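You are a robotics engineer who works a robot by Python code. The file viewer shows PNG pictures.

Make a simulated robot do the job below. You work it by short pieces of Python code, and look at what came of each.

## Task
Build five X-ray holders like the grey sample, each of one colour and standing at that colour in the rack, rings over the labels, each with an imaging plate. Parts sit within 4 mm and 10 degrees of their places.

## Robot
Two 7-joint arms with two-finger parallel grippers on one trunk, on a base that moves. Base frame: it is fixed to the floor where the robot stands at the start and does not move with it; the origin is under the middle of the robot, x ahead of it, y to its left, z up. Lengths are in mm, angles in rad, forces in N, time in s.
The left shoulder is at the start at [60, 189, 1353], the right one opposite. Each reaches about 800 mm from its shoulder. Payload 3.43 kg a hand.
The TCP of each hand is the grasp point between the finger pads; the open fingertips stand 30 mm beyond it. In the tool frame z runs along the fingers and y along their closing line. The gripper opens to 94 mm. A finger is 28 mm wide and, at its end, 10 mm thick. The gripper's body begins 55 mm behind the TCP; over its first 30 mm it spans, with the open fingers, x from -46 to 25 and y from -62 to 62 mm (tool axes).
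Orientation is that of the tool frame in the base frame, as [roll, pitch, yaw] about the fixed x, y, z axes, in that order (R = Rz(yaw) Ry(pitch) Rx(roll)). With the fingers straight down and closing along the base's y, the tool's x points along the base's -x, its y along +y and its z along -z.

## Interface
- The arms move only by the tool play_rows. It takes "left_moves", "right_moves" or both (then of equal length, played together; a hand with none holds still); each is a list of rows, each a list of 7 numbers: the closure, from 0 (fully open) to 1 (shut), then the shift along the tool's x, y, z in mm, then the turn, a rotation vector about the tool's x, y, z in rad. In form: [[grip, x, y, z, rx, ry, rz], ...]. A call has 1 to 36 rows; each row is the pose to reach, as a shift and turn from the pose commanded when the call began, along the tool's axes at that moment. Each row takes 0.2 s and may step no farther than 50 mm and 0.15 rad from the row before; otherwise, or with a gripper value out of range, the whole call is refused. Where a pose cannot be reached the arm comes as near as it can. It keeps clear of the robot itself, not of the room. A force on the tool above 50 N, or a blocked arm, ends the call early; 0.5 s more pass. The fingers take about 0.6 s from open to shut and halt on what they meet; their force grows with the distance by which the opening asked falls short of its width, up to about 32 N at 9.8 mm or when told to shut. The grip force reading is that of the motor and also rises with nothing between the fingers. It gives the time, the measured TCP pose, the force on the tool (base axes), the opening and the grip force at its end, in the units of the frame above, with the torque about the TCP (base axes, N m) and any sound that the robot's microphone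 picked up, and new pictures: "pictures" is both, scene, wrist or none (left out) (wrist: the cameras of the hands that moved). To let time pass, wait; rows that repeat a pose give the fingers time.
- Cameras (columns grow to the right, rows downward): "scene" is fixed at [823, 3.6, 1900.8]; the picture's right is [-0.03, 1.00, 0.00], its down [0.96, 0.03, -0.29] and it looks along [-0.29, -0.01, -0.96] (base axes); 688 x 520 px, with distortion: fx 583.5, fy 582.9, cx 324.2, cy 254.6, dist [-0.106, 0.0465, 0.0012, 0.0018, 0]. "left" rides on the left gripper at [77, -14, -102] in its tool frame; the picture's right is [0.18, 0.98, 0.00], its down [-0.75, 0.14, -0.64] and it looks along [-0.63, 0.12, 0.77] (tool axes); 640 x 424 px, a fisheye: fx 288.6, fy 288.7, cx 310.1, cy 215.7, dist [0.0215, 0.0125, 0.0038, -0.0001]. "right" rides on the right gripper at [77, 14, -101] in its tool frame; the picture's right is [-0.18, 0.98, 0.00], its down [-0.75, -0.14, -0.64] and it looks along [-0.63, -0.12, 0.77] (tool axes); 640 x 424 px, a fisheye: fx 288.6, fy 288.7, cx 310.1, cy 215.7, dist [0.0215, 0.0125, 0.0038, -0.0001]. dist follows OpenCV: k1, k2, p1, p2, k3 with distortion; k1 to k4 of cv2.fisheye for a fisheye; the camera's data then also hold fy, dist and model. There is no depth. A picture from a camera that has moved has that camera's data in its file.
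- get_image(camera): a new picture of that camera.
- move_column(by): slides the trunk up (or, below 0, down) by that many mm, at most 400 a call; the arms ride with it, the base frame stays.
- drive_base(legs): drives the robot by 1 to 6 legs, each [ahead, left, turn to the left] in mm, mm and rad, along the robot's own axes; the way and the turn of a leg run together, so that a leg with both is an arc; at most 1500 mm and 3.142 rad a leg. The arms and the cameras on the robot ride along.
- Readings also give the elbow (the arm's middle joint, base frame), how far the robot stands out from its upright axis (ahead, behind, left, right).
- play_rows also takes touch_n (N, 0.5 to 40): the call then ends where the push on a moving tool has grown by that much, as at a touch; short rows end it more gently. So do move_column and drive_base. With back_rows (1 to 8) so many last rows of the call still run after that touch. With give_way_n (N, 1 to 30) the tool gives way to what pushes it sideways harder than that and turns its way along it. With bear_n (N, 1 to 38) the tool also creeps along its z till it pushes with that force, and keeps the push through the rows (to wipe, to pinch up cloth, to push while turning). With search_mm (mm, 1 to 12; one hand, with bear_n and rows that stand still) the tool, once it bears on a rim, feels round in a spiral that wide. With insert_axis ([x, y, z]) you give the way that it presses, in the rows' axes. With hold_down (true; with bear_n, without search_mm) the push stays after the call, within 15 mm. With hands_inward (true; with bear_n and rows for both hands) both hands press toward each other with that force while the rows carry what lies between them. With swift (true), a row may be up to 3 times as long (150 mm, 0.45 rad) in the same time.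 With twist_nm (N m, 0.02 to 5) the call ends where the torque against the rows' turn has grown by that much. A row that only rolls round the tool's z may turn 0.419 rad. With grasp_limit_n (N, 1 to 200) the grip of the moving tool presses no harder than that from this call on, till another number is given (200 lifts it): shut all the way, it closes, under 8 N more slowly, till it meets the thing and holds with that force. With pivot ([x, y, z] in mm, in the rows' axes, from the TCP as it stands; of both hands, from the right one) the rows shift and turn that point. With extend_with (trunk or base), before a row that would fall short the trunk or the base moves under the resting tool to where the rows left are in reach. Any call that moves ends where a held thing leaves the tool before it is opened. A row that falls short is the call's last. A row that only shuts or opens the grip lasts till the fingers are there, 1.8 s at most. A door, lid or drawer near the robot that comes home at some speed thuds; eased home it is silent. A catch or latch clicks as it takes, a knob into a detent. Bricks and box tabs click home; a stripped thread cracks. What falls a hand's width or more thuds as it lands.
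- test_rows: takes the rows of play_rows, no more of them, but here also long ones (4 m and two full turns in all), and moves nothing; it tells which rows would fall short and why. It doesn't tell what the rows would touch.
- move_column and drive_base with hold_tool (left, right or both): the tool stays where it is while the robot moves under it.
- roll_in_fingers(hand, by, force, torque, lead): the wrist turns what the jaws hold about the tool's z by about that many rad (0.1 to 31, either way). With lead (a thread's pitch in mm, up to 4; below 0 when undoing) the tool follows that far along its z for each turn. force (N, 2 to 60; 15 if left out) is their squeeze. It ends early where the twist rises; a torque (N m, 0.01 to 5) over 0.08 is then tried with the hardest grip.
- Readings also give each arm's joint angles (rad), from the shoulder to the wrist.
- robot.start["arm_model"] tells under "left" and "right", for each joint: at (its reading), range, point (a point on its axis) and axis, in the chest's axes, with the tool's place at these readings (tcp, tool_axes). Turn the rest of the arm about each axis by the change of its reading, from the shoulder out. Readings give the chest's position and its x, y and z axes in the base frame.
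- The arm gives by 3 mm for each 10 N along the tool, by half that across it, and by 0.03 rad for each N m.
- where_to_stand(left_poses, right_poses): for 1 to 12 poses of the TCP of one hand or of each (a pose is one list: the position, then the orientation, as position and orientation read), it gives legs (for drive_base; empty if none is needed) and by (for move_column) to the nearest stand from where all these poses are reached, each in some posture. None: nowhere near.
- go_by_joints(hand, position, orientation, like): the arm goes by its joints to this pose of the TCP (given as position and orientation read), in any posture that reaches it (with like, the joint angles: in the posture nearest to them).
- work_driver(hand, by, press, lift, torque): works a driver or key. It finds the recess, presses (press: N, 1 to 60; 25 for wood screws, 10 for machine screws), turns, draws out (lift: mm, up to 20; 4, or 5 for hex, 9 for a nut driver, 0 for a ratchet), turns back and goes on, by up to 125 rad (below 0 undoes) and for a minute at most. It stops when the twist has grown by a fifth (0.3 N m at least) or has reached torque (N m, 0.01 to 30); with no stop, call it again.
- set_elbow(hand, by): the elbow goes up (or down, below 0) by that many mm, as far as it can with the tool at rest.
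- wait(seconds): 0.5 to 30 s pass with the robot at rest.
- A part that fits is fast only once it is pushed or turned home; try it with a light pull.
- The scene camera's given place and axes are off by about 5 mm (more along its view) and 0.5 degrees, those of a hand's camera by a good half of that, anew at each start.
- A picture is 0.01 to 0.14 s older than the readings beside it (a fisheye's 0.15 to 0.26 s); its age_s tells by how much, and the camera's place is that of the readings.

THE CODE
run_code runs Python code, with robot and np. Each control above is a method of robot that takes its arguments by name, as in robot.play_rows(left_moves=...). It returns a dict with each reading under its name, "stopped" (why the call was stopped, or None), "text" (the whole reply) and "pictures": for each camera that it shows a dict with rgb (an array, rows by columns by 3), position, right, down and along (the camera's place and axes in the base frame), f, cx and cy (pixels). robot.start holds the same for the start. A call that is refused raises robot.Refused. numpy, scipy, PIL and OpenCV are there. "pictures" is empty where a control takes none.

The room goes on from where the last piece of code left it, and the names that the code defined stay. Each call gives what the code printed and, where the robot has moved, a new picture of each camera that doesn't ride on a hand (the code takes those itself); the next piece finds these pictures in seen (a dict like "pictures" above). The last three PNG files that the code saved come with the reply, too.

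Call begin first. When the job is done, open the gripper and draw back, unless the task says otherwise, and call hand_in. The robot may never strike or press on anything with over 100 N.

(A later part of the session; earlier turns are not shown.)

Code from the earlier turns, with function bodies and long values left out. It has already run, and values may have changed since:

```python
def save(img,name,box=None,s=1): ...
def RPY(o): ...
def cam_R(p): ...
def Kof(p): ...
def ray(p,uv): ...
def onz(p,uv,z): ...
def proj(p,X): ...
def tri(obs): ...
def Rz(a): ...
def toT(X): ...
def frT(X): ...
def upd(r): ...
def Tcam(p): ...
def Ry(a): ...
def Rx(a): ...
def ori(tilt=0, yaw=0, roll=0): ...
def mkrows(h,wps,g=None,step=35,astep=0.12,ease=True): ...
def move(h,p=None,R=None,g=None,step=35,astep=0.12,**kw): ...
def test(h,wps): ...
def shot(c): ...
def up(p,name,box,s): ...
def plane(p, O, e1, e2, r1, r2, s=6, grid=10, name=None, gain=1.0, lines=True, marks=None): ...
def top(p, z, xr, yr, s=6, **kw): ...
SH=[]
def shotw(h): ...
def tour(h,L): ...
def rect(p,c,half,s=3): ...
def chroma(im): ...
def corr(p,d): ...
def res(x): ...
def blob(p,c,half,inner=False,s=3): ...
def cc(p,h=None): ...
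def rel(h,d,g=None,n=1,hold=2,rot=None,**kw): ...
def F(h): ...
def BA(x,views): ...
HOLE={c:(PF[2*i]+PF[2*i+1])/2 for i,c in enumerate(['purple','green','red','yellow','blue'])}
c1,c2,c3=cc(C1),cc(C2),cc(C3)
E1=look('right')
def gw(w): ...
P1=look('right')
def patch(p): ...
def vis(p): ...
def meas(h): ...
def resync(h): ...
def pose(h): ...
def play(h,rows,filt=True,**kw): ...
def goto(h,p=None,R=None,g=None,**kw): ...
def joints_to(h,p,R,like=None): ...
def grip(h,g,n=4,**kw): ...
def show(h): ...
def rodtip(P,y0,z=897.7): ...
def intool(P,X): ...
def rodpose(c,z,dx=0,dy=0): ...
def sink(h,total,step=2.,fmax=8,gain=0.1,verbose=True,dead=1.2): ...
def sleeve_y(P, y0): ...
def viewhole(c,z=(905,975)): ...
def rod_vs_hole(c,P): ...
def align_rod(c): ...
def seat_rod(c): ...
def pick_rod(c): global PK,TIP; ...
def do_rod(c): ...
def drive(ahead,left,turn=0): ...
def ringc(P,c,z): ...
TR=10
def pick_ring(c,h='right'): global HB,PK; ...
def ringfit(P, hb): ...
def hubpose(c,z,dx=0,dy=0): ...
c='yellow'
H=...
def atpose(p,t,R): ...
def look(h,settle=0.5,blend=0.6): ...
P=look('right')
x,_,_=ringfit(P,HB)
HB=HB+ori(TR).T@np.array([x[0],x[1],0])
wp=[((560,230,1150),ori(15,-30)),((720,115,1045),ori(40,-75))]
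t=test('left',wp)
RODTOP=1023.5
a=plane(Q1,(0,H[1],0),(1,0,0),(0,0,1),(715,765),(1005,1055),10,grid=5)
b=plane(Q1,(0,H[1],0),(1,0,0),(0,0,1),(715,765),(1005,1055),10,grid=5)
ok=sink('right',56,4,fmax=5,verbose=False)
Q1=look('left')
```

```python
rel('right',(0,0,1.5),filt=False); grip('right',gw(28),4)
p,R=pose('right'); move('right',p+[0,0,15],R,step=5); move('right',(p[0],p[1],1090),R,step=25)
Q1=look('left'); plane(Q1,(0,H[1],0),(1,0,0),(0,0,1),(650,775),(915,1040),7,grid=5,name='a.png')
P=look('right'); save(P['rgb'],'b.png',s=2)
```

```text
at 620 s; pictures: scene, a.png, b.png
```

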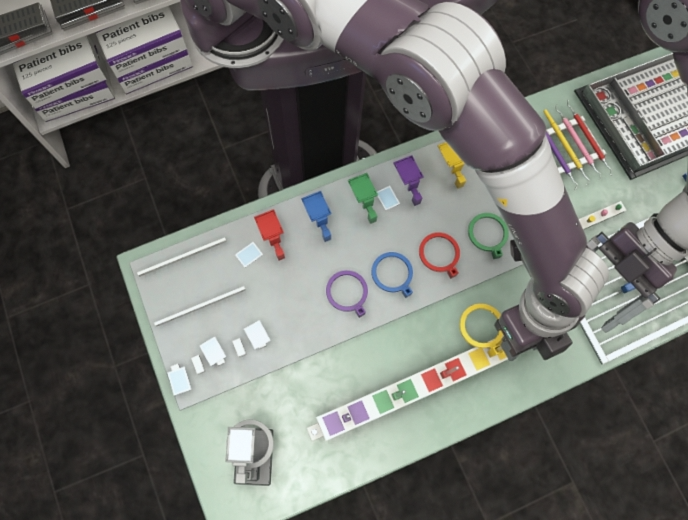

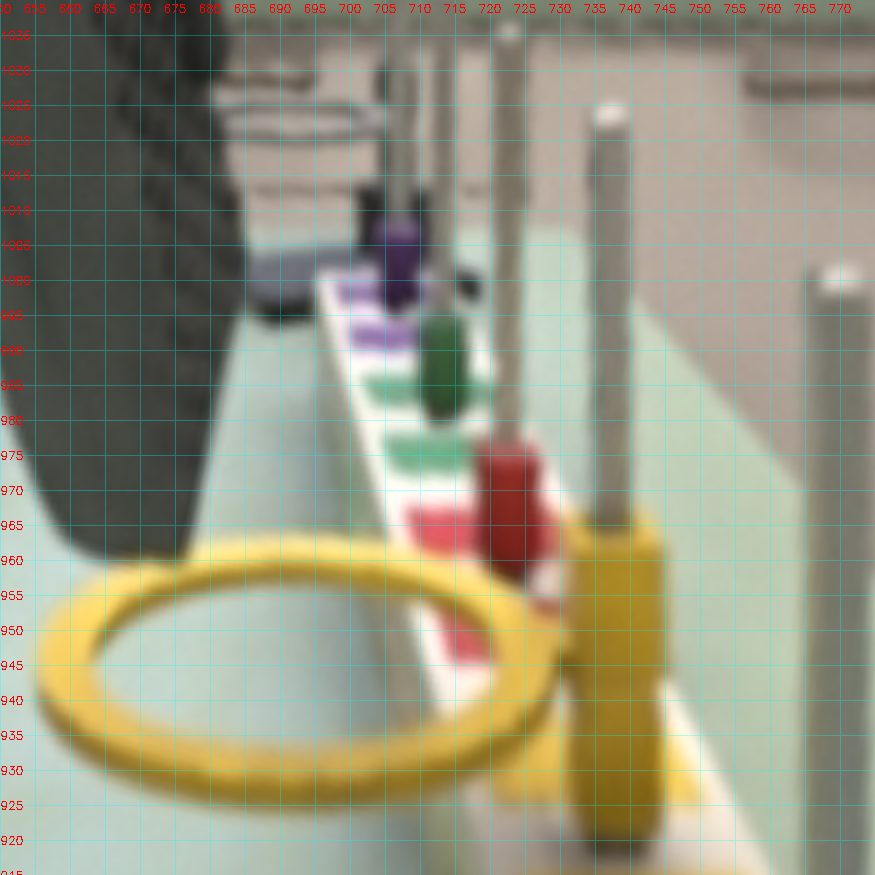

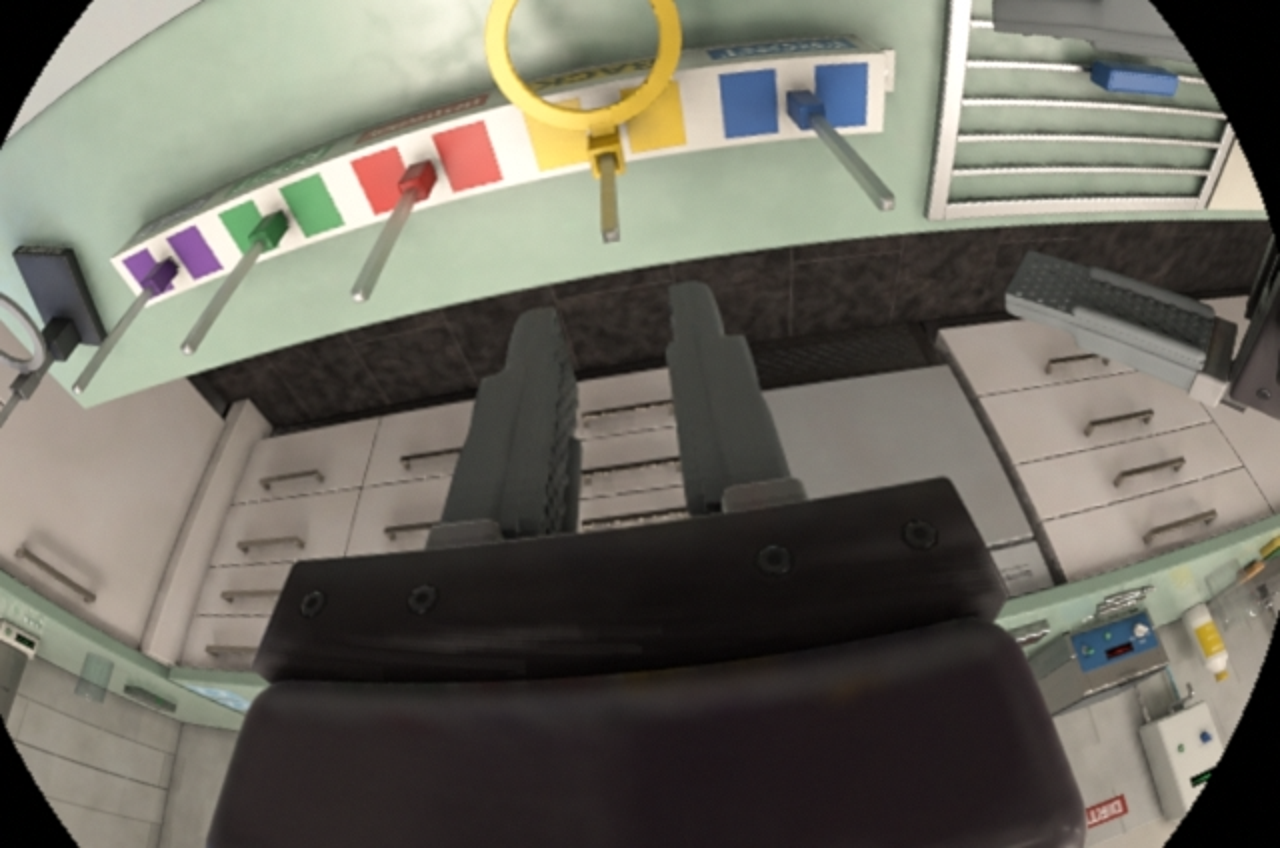

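```python
move('left',(600,220,1140),ori(15,-30)); move('left',(470,270,1170),ori(0,10)); show('left')
def hover_ring(c):
    global HB,PH
    P=look('right'); x,e,n=ringfit(P,HB); print('ringfit',x,e,n,HB)
    if abs(x[0])>3 or abs(x[1])>3: return False
    HB=HB+ori(TR).T@np.array([x[0],0,0]); HB[1]=0.1+(x[1]+HB[1]-0.1)*0.3; print(HB)
    p,R=pose('right')
    wp=[((p[0],p[1],1110),ori(TR)),((680,HOLE[c][1],1110),ori(TR)),hubpose(c,RODTOP+43),hubpose(c,943)]
    t=test('right',wp)
    if not t.startswith('every'): print(t); return False
    for p,R in wp[:2]: move('right',p,R)
    goto('right',*wp[2]); goto('right',*wp[2]); show('right')
    PH=look('right'); H=HOLE[c]; print(ringfit(PH,HB),'hub at',PH['tcp']+PH['R']@HB,H)
    top(PH,RODTOP,(725,755),(H[1]-15,H[1]+15),20,grid=2,name='a.png')
    return True
def seat_ring(c,X,Y):
    hub=PH['tcp']+PH['R']@HB; p,R=pose('right')
    d=np.array([X-1.3-hub[0],Y-hub[1],0]); print('shift',d)
    play('right',mkrows('right',[(p+d+[0,0,RODTOP+3-hub[2]],R)],step=8),filt=False)
    ok=sink('right',14,1.,fmax=4,verbose=False); show('right')
    if not ok: return False
    ok=sink('right',60,4,fmax=5,verbose=False); show('right')
    if not ok: return False
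    sink('right',14,1,fmax=4.5,verbose=False); show('right')
    m,M=meas('right'); z=(m+M@HB)[2]; print('hub bottom',z)
    if z>947: return False
    rel('right',(0,0,1.5),filt=False); grip('right',gw(28),4)
    p,R=pose('right'); move('right',p+[0,0,15],R,step=5); move('right',(p[0],p[1],1100),R,step=25)
    return True
move('right',(650,-100,1110),ori(TR))
c='purple'
if pick_ring(c): hover_ring(c)
```

```text
left cmd [ 469.76  269.83 1169.97] meas [ 469.21  269.44 1169.9 ] dA [0.16 1.45 2.59] F [-0.31 -0.19  0.5 ] w 94.0 gf 0.0 q [ 0.48  0.18  0.53  2.08 -0.01  0.36 -0.31]
ring seen None [ 539.13 -210.65  887.64]
right cmd [ 586.98 -205.58  920.2 ] meas [ 587.72 -206.26  921.4 ] dA [-2.6   0.26  0.23] F [-0.21 -0.45  0.2 ] w 26.3 gf 0.1 q [-0.09  1.05  0.62  1.45 -0.   -0.16  0.  ]
right cmd [ 586.99 -205.74  920.25] meas [ 587.02 -206.6   920.5 ] dA [ 7.28 -0.48  1.  ] F [ 0.32 -0.26 -0.3 ] w 12.1 gf 32.1 q [-0.09  1.05  0.62  1.46 -0.05 -0.17  0.04]
ring held None
HB [ 9.11  0.   34.74]
ringfit [-0.36 -0.06 36.61] 0.05403233460390666 62 [ 9.11  0.   34.74]
[ 9.46  0.05 34.67]
right cmd [ 742.46 -300.87 1102.29] meas [ 742.81 -300.94 1101.3 ] dA [ 0.58 -2.47  0.34] F [0.27 0.1  0.3 ] w 12.1 gf 31.5 q [ 0.13  0.74  0.63  0.99  0.04  0.61 -0.15]
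(array([-0.02, -0.  , 36.61]), np.float64(0.020579845845858813), 62) hub at [ 739.47 -300.34 1066.19] [ 739.16 -300.82  920.64]
at 652 s; pictures: scene, b.png, a.png
```

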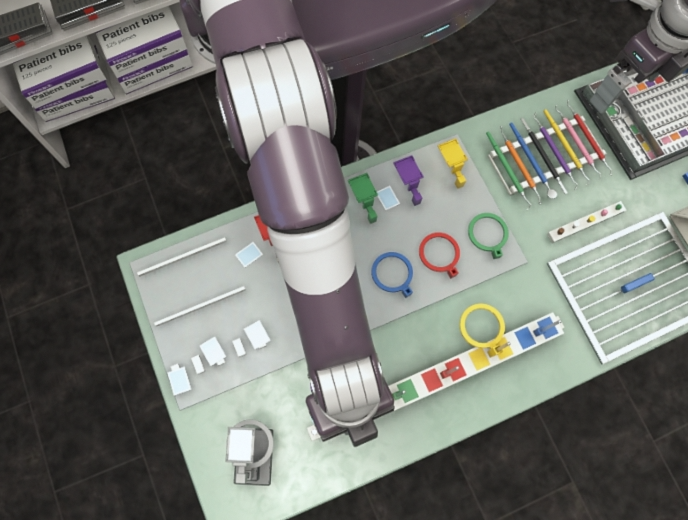

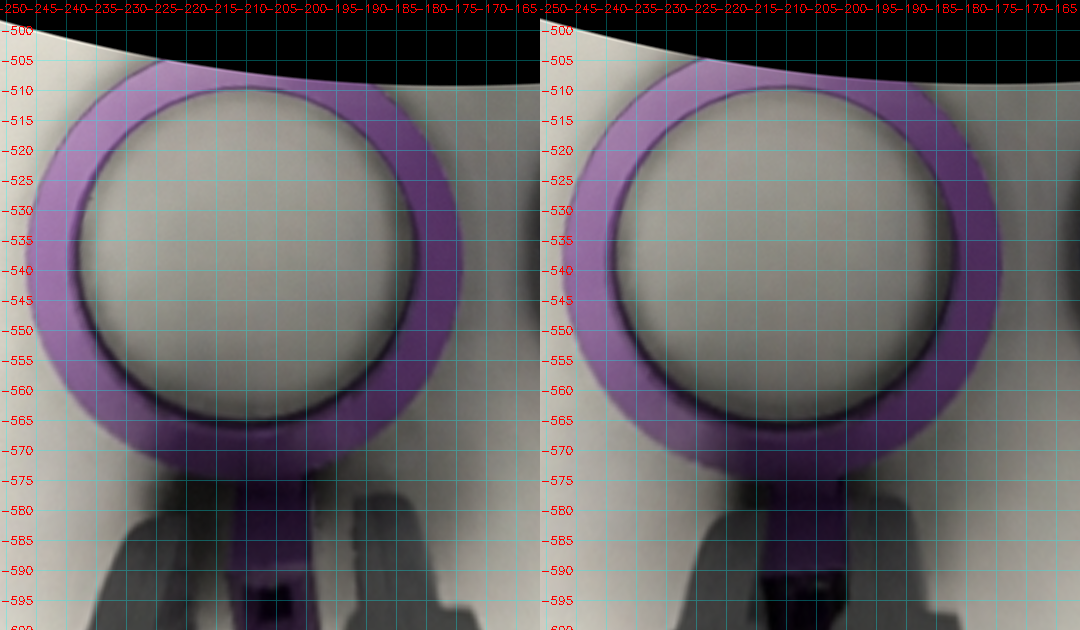

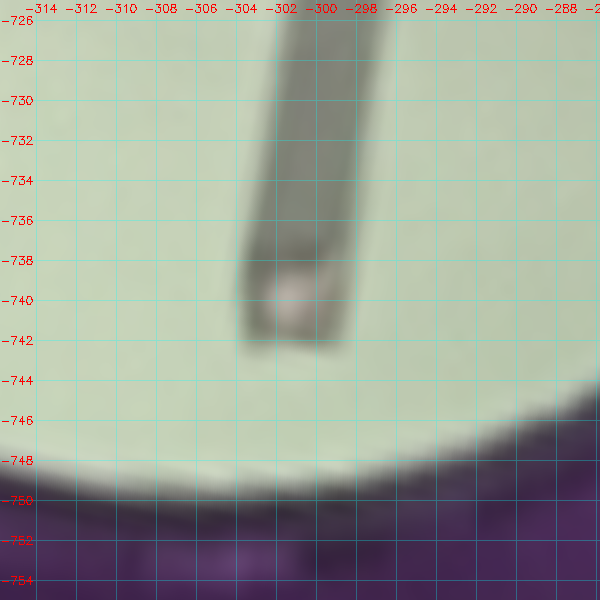

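```python
if seat_ring('purple',740.0,-301.1):
    save(look('right')['rgb'],'c.png',s=1.5)
    move('right',(640,-250,1110),ori(TR))
    c='green'
    if pick_ring(c): hover_ring(c)
```

```text
shift [-0.77 -0.76  0.  ]
right cmd [ 741.69 -301.63 1048.6 ] meas [ 739.26 -301.73 1049.4 ] dA [ 0.58 -4.47  0.34] F [ 0.31  0.19 -0.1 ] w 12.1 gf 32.1 q [ 0.13  0.87  0.64  0.93  0.04  0.53 -0.16]
right cmd [ 741.69 -301.76  988.6 ] meas [ 740.4  -302.36  989.1 ] dA [ 1.57 -3.47  2.51] F [ 3.38 -0.55  0.1 ] w 12.1 gf 32.2 q [ 0.13  1.04  0.62  0.83  0.05  0.47 -0.17]
right cmd [ 742.51 -301.76  977.6 ] meas [ 742.21 -301.76  981.1 ] dA [ 2.55 -2.47  1.69] F [-0.59  0.16  6.4 ] w 12.1 gf 32.4 q [ 0.13  1.09  0.6   0.8   0.05  0.47 -0.16]
hub bottom 945.3010915756803
ring seen (array([539.31,  73.83, 887.6 ]), np.float64(2634.6666666666665)) [539.38  72.38 888.09]
right cmd [587.26  64.3  920.2 ] meas [587.93  64.3  919.7 ] dA [-2.6  -0.04 -0.08] F [ 0.78 -0.46  0.  ] w 26.3 gf 0.2 q [-0.75  1.17  0.7   0.74 -0.33  0.45  1.23]
right cmd [587.39  64.37 920.12] meas [588.14  64.75 919.7 ] dA [-3.86  0.25 -0.37] F [ 0.21 -0.75 -0.7 ] w 12.0 gf 31.7 q [-0.75  1.18  0.69  0.74 -0.33  0.45  1.23]
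ring held None
HB [ 9.31 -0.51 34.22]
ringfit [ 0.3   0.83 36.51] 0.04591746952166176 62 [ 9.31 -0.51 34.22]
[ 9.02  0.16 34.27]
right cmd [ 742.1  -213.19 1101.81] meas [ 741.87 -213.44 1101.9 ] dA [1.57 0.53 2.51] F [-0.23  0.22 -0.1 ] w 12.0 gf 31.5 q [-0.05  0.74  0.61  1.02 -0.01  0.6   0.07]
(array([ 0.09,  0.19, 36.42]), np.float64(0.04238211158789795), 62) hub at [ 738.82 -212.93 1066.49] [ 739.17 -213.03  920.6 ]
at 726 s; pictures: scene, c.png, b.png, a.png
```

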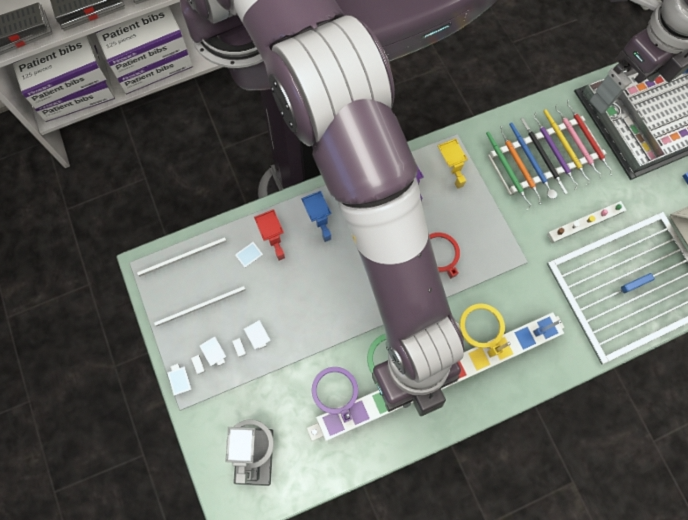

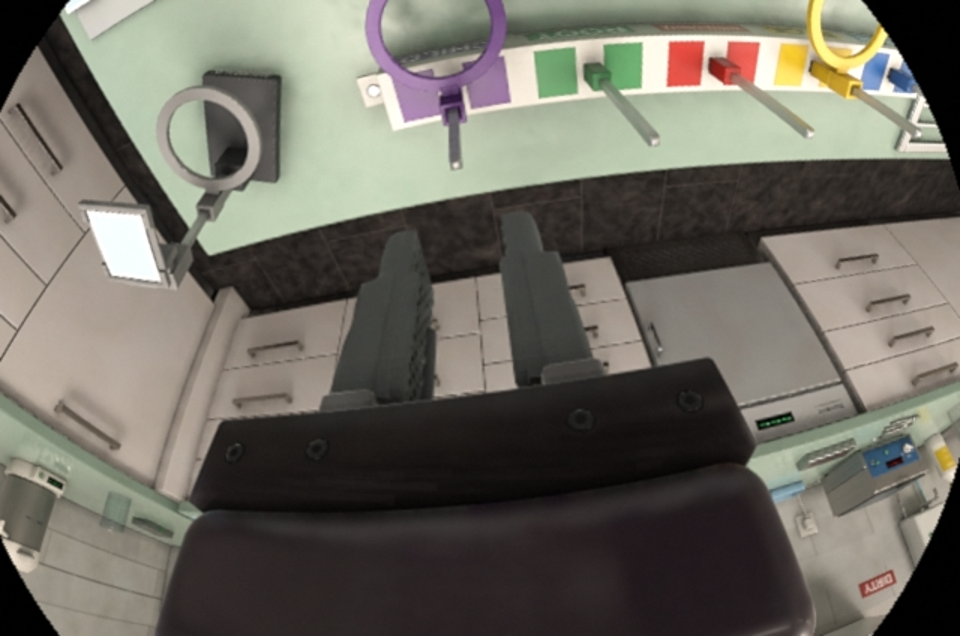

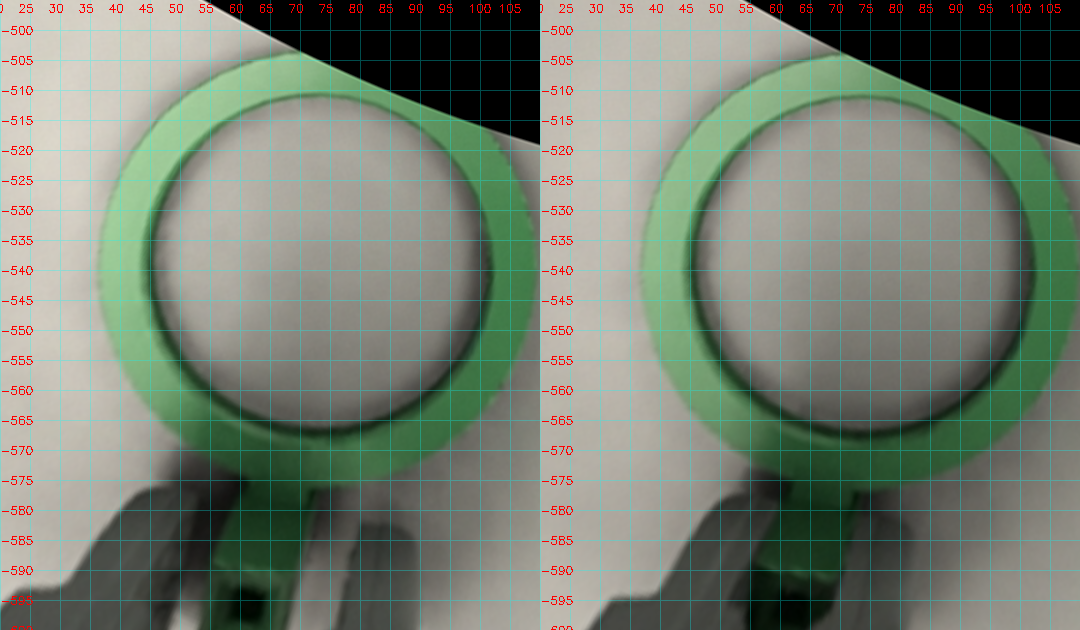

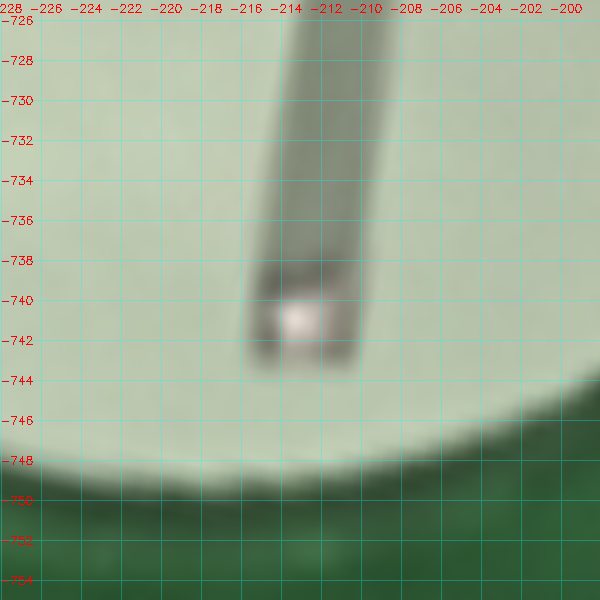

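```python
if seat_ring('green',740.9,-212.9):
    move('right',(640,-180,1110),ori(TR))
    c='red'
    if pick_ring(c): hover_ring(c)
```

```text
shift [0.78 0.03 0.  ]
right cmd [ 742.89 -213.16 1047.82] meas [ 742.28 -213.52 1047.7 ] dA [1.57 0.53 2.51] F [-0.4  -0.15 -1.  ] w 12.0 gf 32.6 q [-0.05  0.88  0.62  0.95 -0.02  0.52  0.07]
right cmd [ 742.89 -213.16  987.82] meas [ 741.5  -211.84  988.5 ] dA [1.57 0.53 2.51] F [0.17 0.14 0.8 ] w 12.0 gf 32.3 q [-0.05  1.05  0.6   0.85 -0.02  0.47  0.08]
right cmd [ 742.89 -213.16  978.82] meas [ 741.04 -212.62  980.4 ] dA [-0.58 -0.47  2.13] F [-0.61 -0.38  5.3 ] w 12.0 gf 31.8 q [-0.05  1.08  0.59  0.83 -0.02  0.46  0.08]
hub bottom 945.0856357515323
ring seen None [538.79 -27.73 887.92]
right cmd [587.29 -24.82 920.2 ] meas [587.53 -24.68 921.5 ] dA [ 1.53  0.62 -3.44] F [-0.98  0.01  0.5 ] w 26.4 gf 0.0 q [-0.57  0.94  0.94  0.91 -0.41  0.21  0.93]
right cmd [587.33 -24.87 920.29] meas [587.55 -25.12 920.8 ] dA [-0.57  1.27  0.16] F [ 0.5  -0.34  0.3 ] w 12.1 gf 31.6 q [-0.57  0.95  0.94  0.91 -0.41  0.21  0.92]
ring held None
HB [ 9.08 -0.1  34.61]
ringfit [-1.47  0.56 36.53] 0.04036599978883615 62 [ 9.08 -0.1  34.61]
[10.53  0.21 34.35]
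right cmd [ 743.39 -125.48 1102.16] meas [ 743.06 -125.6  1101.2 ] dA [-3.54 -0.46 -7.39] F [ 0.59 -0.16 -1.2 ] w 12.1 gf 31.9 q [-0.23  0.8   0.58  0.94 -0.07  0.66  0.3 ]
(array([ 0.1 ,  0.24, 36.45]), np.float64(0.0860024867114042), 62) hub at [ 739.09 -125.25 1066.12] [ 738.99 -125.27  920.58]
at 794 s; pictures: scene, b.png, a.png
```

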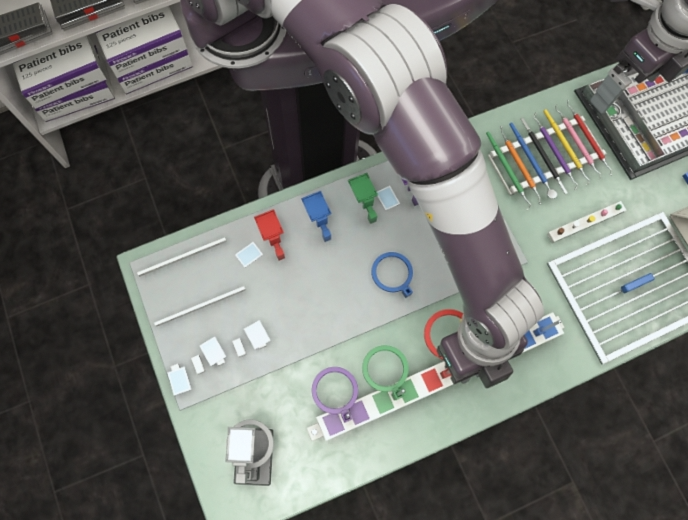

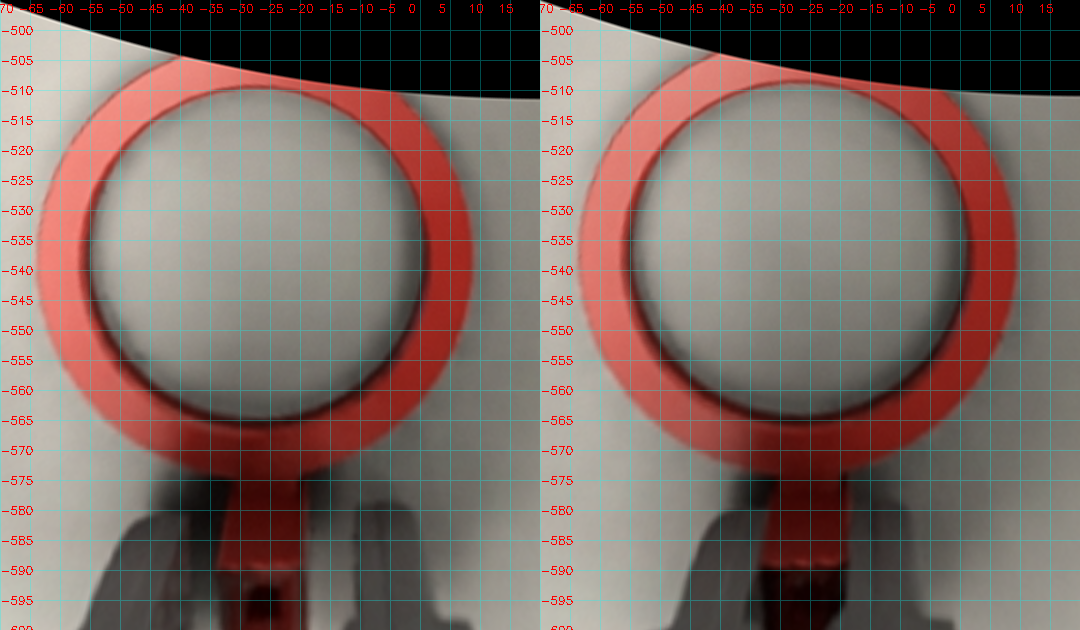

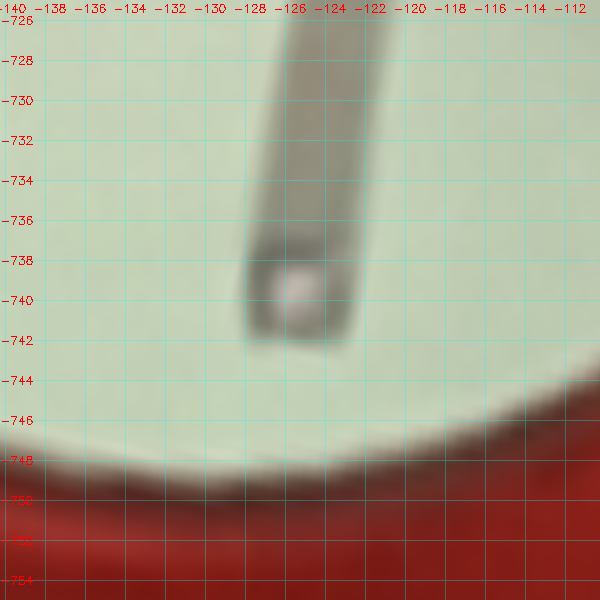

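```python
if seat_ring('red',740.0,-125.3):
    move('right',(640,-125,1110),ori(TR))
    c='blue'
    if pick_ring(c): hover_ring(c)
```

```text
shift [-0.39 -0.05  0.  ]
right cmd [ 743.   -125.4  1048.54] meas [ 742.53 -124.37 1049.3 ] dA [-3.54 -0.46 -7.39] F [-0.89 -0.03 -0.3 ] w 12.1 gf 31.6 q [-0.23  0.93  0.59  0.88 -0.08  0.58  0.31]
right cmd [ 743.   -125.4   988.54] meas [ 742.16 -125.41  987.2 ] dA [-3.55 -2.46 -7.39] F [1.46 0.54 0.3 ] w 12.1 gf 32.1 q [-0.23  1.1   0.56  0.78 -0.09  0.53  0.32]
right cmd [ 743.15 -125.4   979.54] meas [ 743.45 -125.01  981.6 ] dA [-0.59 -2.47 -3.87] F [ 0.39 -0.84  5.4 ] w 12.1 gf 31.8 q [-0.23  1.14  0.55  0.76 -0.09  0.53  0.32]
hub bottom 945.932209031937
ring seen None [ 539.36 -122.34  887.67]
right cmd [ 586.97 -114.62  920.37] meas [ 587.04 -113.39  921.3 ] dA [ 1.95  1.62 -4.02] F [ 0.08  0.41 -0.5 ] w 26.4 gf 0.1 q [-0.35  0.8   1.14  0.95 -0.37  0.09  0.58]
right cmd [ 586.87 -114.5   920.39] meas [ 586.3  -113.82  920.5 ] dA [-1.28 -2.52  3.62] F [0.31 0.19 0.3 ] w 12.1 gf 31.9 q [-0.35  0.78  1.19  0.91 -0.41  0.1   0.6 ]
ring held None
HB [ 8.86 -0.09 34.85]
ringfit [ 0.1   0.44 36.65] 0.03405225191555772 62 [ 8.86 -0.09 34.85]
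[ 8.76  0.18 34.87]
right cmd [ 741.86   50.17 1102.22] meas [ 742.86   50.17 1101.4 ] dA [0.5  0.45 0.29] F [ 0.42  0.69 -0.3 ] w 12.1 gf 31.7 q [-0.53  1.19  0.24  0.62 -0.11  0.94  0.61]
(array([ 0.11,  0.09, 36.62]), np.float64(0.09271010376229327), 62) hub at [ 739.65   50.26 1066.23] [739.11  50.35 920.37]
at 862 s; pictures: scene, b.png, a.png
```

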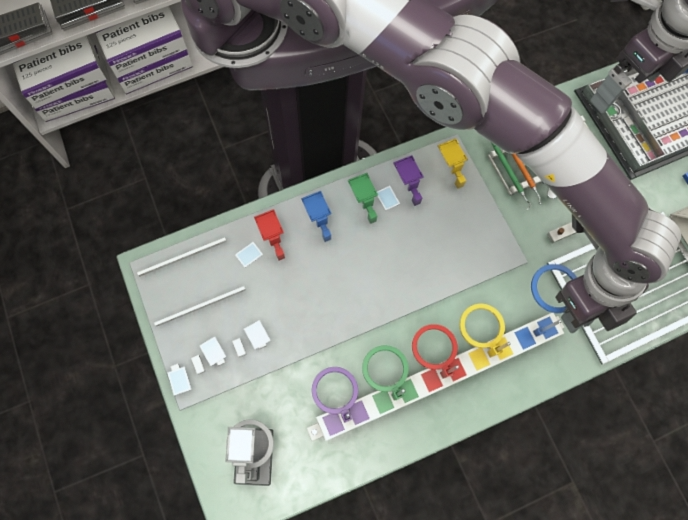

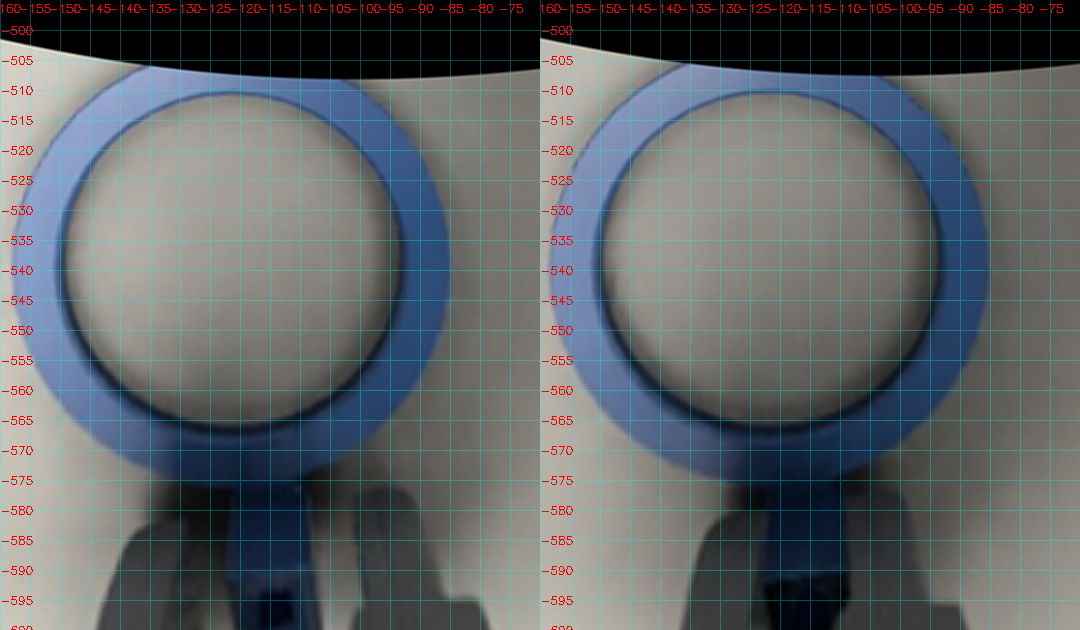

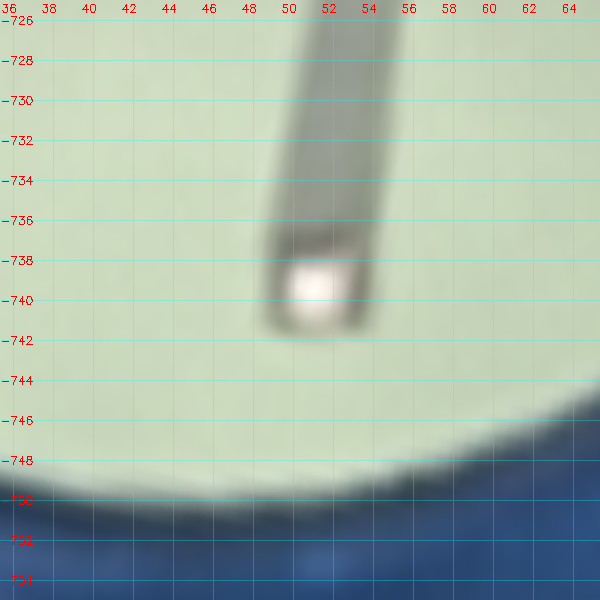

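```python
if seat_ring('blue',739.8,51.3):
    move('right',(620,-50,1110),ori(TR))
    BV=[]
    for p,R in [((470,-60,1020),ori(0)),((470,-170,1020),ori(0)),((470,-280,1020),ori(0))]:
        t=test('right',[(p,R)])
        if t.startswith('every'): goto('right',p,R,g=0); BV.append(look('right')); show('right')
        else: print(t)
    save(np.vstack([b['rgb'][:260] for b in BV]),'a.png',s=2)
```

```text
shift [-1.15  1.04  0.  ]
right cmd [ 740.71   51.21 1048.49] meas [ 740.6    49.55 1048.7 ] dA [0.5  0.45 0.29] F [0.02 0.76 0.3 ] w 12.1 gf 32.3 q [-0.53  1.34  0.22  0.55 -0.12  0.89  0.62]
right cmd [740.71  51.21 988.49] meas [741.48  51.01 988.  ] dA [ 0.5  -1.55  0.29] F [ 0.17  0.14 -0.8 ] w 12.1 gf 31.5 q [-0.54  1.59  0.06  0.47 -0.12  0.88  0.62]
right cmd [740.84  51.08 977.49] meas [740.18  51.28 982.4 ] dA [ 0.5  -1.55  0.29] F [-0.32 -1.17  5.8 ] w 12.1 gf 31.8 q [-0.54  1.67 -0.    0.41 -0.12  0.92  0.61]
hub bottom 946.5335874654194
right cmd [ 470.22  -59.96 1019.82] meas [ 471.53  -59.65 1018.8 ] dA [-0.51 -4.25 -3.2 ] F [-0.23  0.22  0.4 ] w 93.9 gf 0.0 q [-0.63  0.62  0.66  1.79 -0.03  0.07  0.68]
right cmd [ 470.04 -170.05 1020.08] meas [ 470.24 -170.32 1020.6 ] dA [ 3.05  2.55 -0.65] F [-0.36 -0.06 -0.1 ] w 93.9 gf 0.2 q [-0.28  0.61  0.66  1.98 -0.03 -0.11  0.32]
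right cmd [ 470.04 -280.15 1020.03] meas [ 470.26 -281.02 1020.2 ] dA [ 4.75  2.55 -0.66] F [ 0.79  0.52 -0.3 ] w 93.9 gf 0.1 q [ 0.15  0.61  0.67  2.   -0.02 -0.14 -0.12]
at 917 s; pictures: scene, a.png
```

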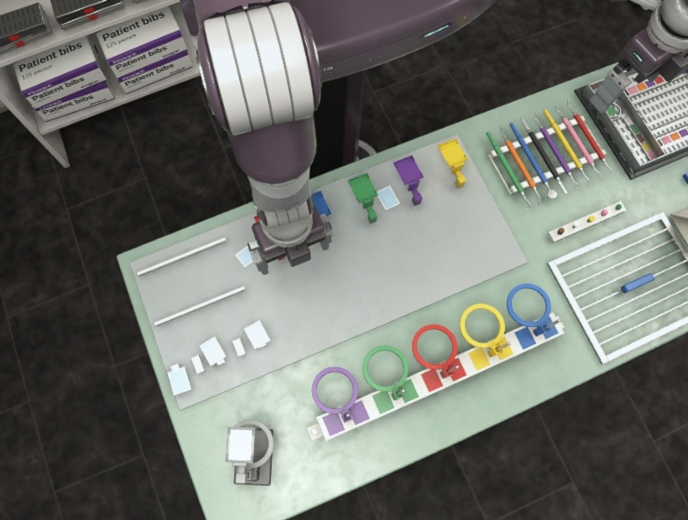

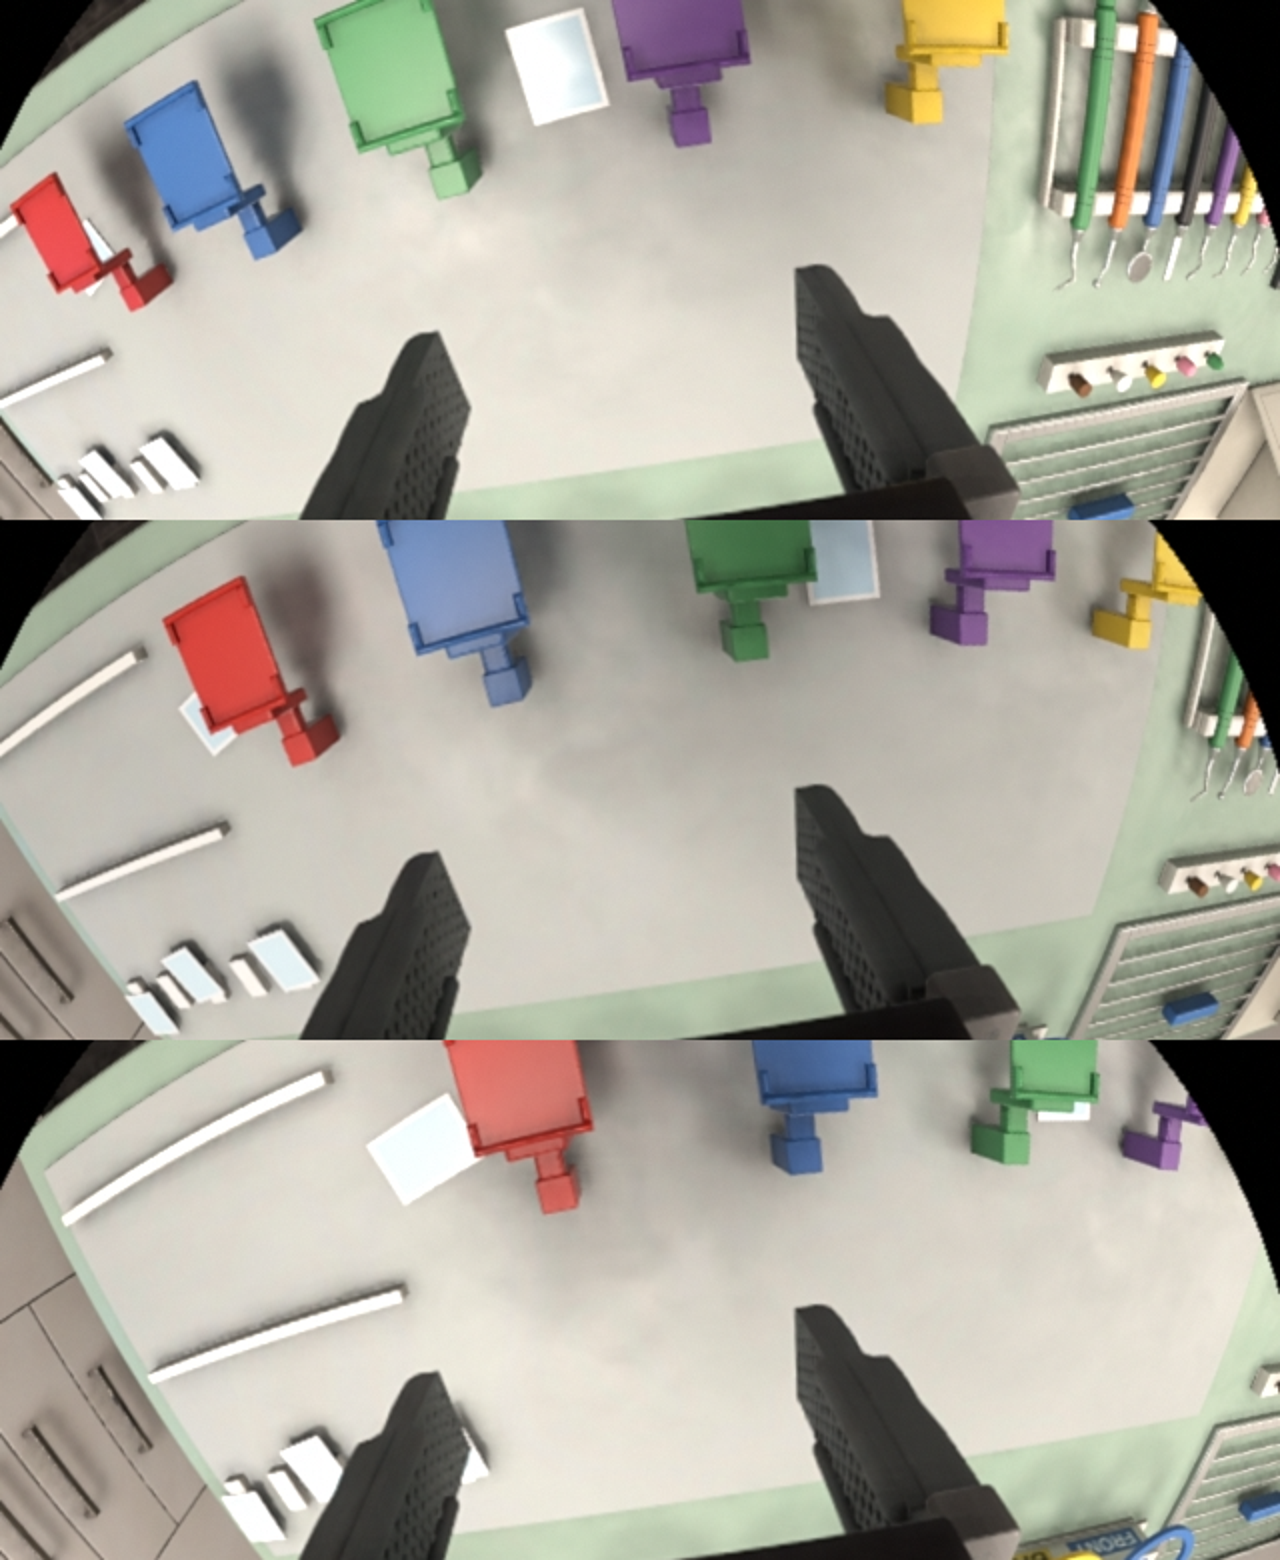

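```python
BY={'red':-295,'blue':-207,'green':-119,'purple':-25,'yellow':72}
sel={'red':(2,1),'blue':(1,2),'green':(1,0),'purple':(0,1),'yellow':(0,1)}
save(np.vstack([np.hstack([top(BV[sel[c][k]],910.2,(415,447),(BY[c]-16,BY[c]+16),10,grid=4,gain=1.3) for c in BY]) for k in (0,1)]),'a.png')
print('tray corner',tri([(c2,(692/2,241/2)),(BV[2],(592/2,(1128-1040)/2)),(E1,(1092/2,209/2))]))
save(np.hstack([top(q,934.5,(355,445),(-322,-262),9,grid=5,gain=1.2) for q in (c2,E1,P1)]),'b.png')
plane(cc(SH[26]),(0,-213,0),(1,0,0),(0,0,1),(355,445),(875,945),12,grid=5,name='c.png',gain=1.3);
```

```text
tray corner (array([ 410.78, -276.52,  939.89]), [array([0.3, 0.5]), array([-0.1, -0.4]), array([-0.3, -0.1])])
at 917 s; pictures: a.png, b.png, c.png
```

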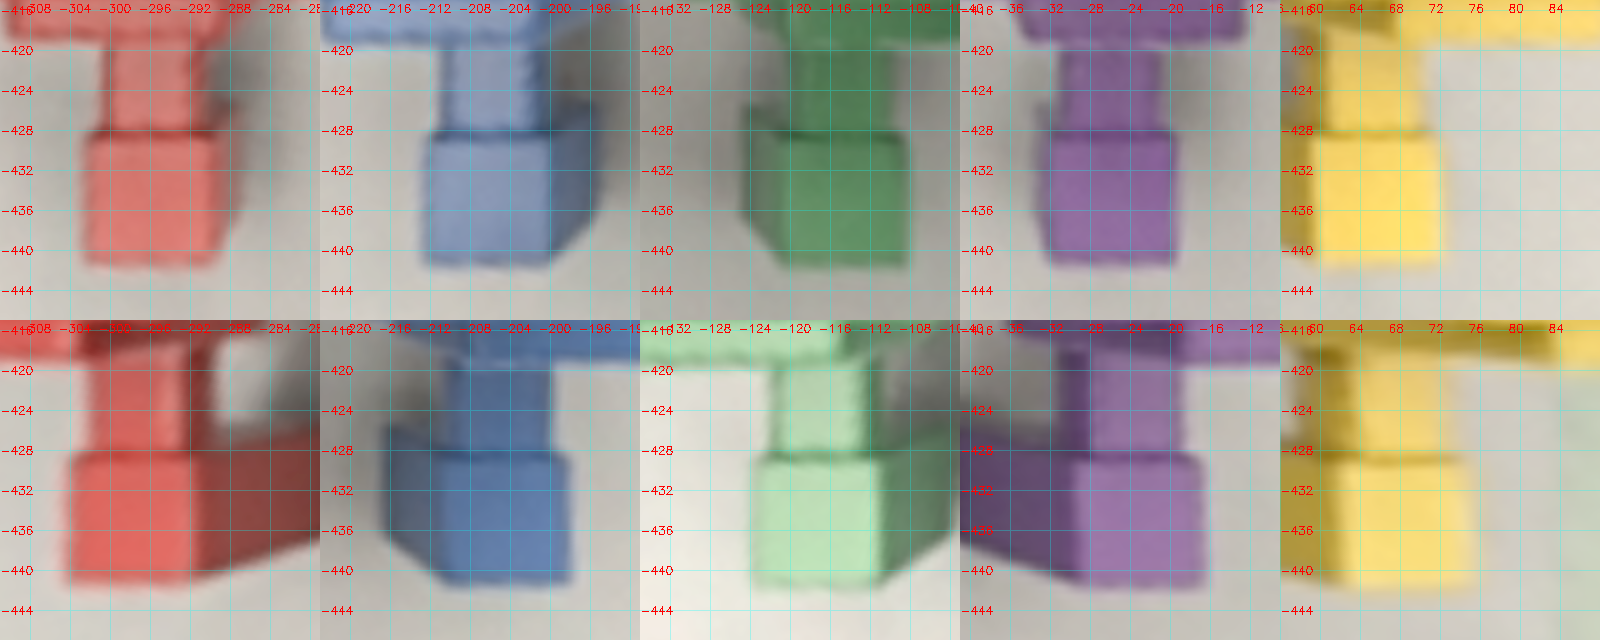

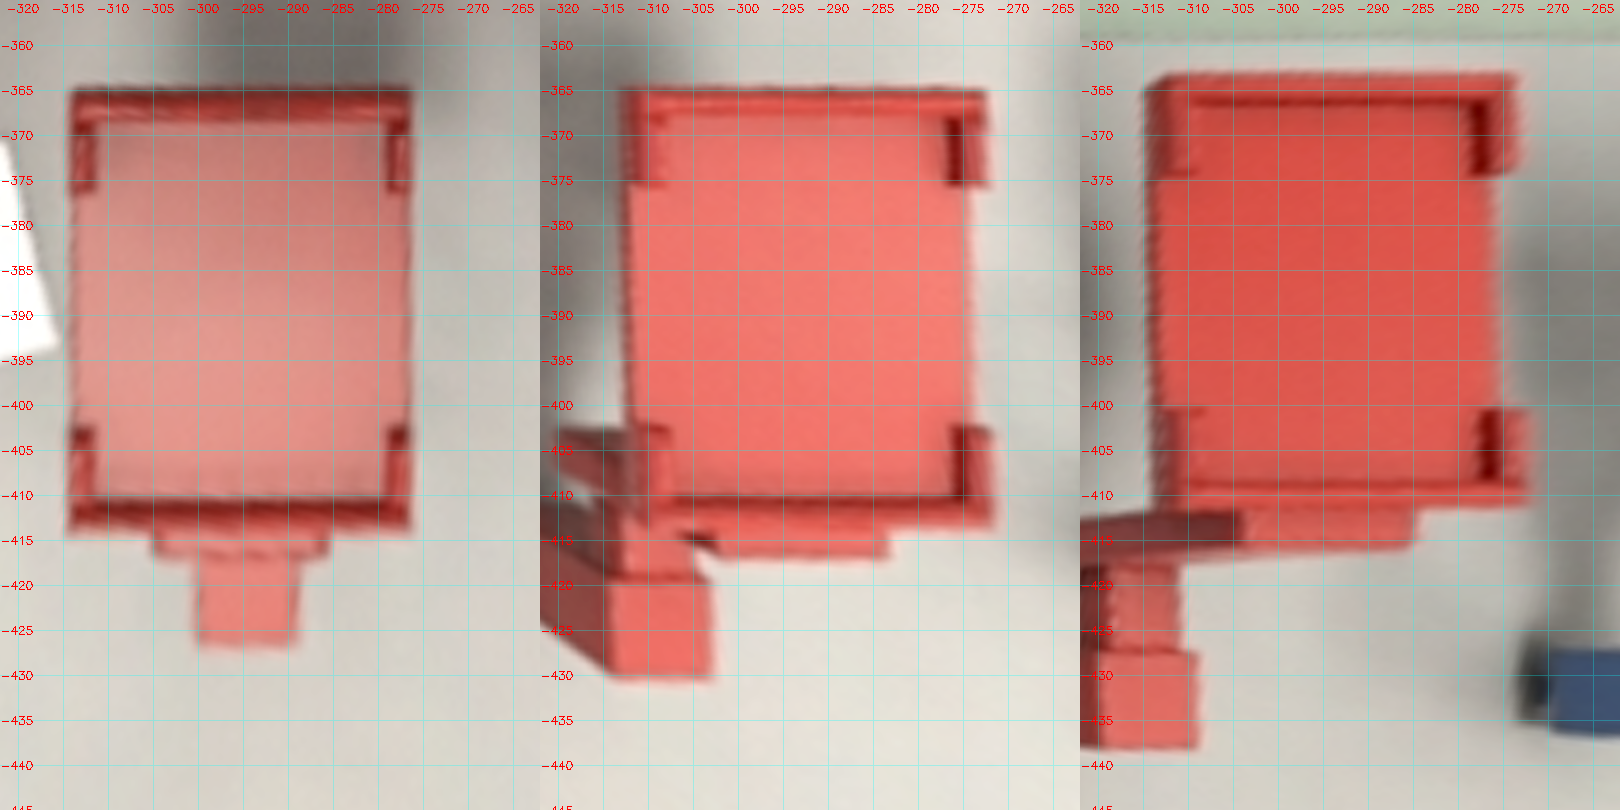

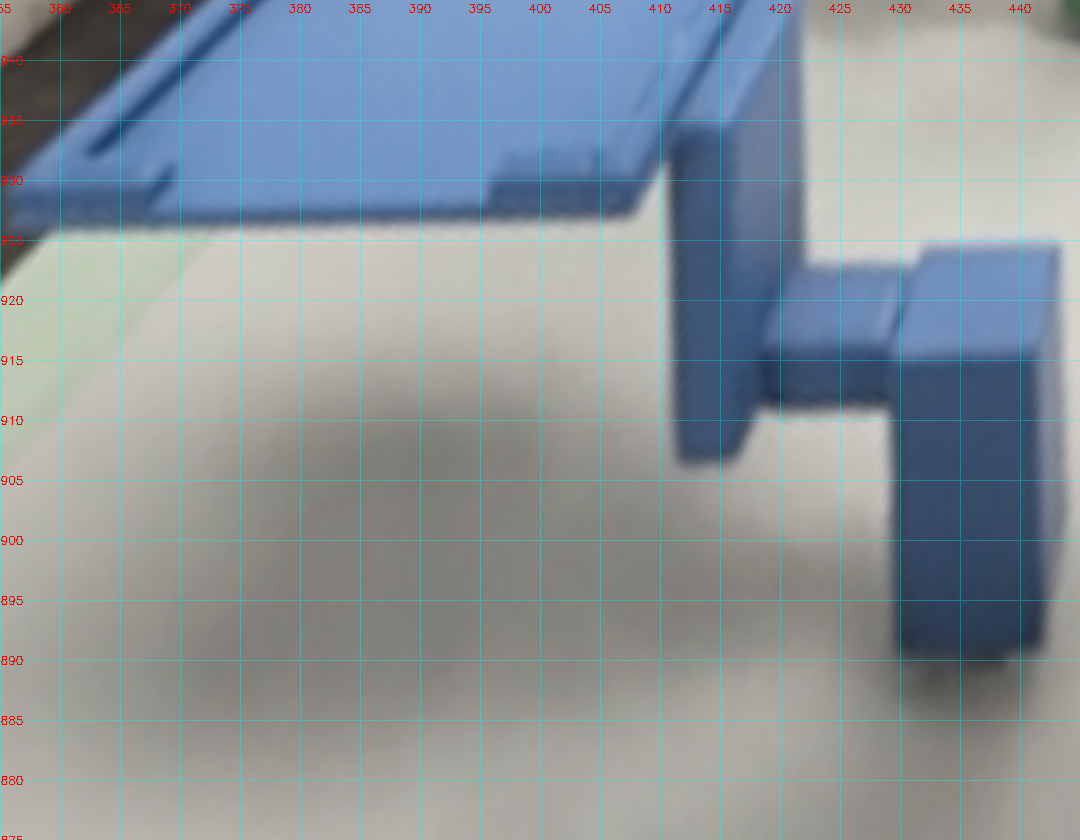

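```python
BLK={'red':-296.0,'blue':-206.0,'green':-116.2,'purple':-26.2,'yellow':64.0}; BX=434.3; SB=889.7
def over_block(c,h='right'):
    R=ori(0);Z=lambda z:np.array([BX+3,BLK[c],z])
    t=test(h,[(Z(1060),R),(Z(925),R)])
    if not t.startswith('every'): print(t); return False
    move(h,Z(1060),R,g=gw(26)); goto(h,Z(990),R); goto(h,Z(965),R,step=8); goto(h,Z(955),R,step=4); show(h)
    P=look(h); y=round(BLK[c])
    save(np.hstack([top(P,914.5,(410,450),(y-22,y+22),14,grid=4,gain=1.4),top(P,938.5,(355,425),(y-25,y+25),8,grid=5,gain=1.4)]),'a.png')
    save(P['rgb'],'b.png',s=1.5)
    return True
over_block('red')
```

```text
right cmd [ 437.29 -296.26  954.96] meas [ 437.24 -297.72  954.7 ] dA [-0.34 -2.55  1.9 ] F [ 0.18 -0.08 -0.5 ] w 25.6 gf 0.1 q [ 0.25  0.8   0.8   1.87 -0.   -0.32 -0.24]
at 925 s; pictures: scene, a.png, b.png
```

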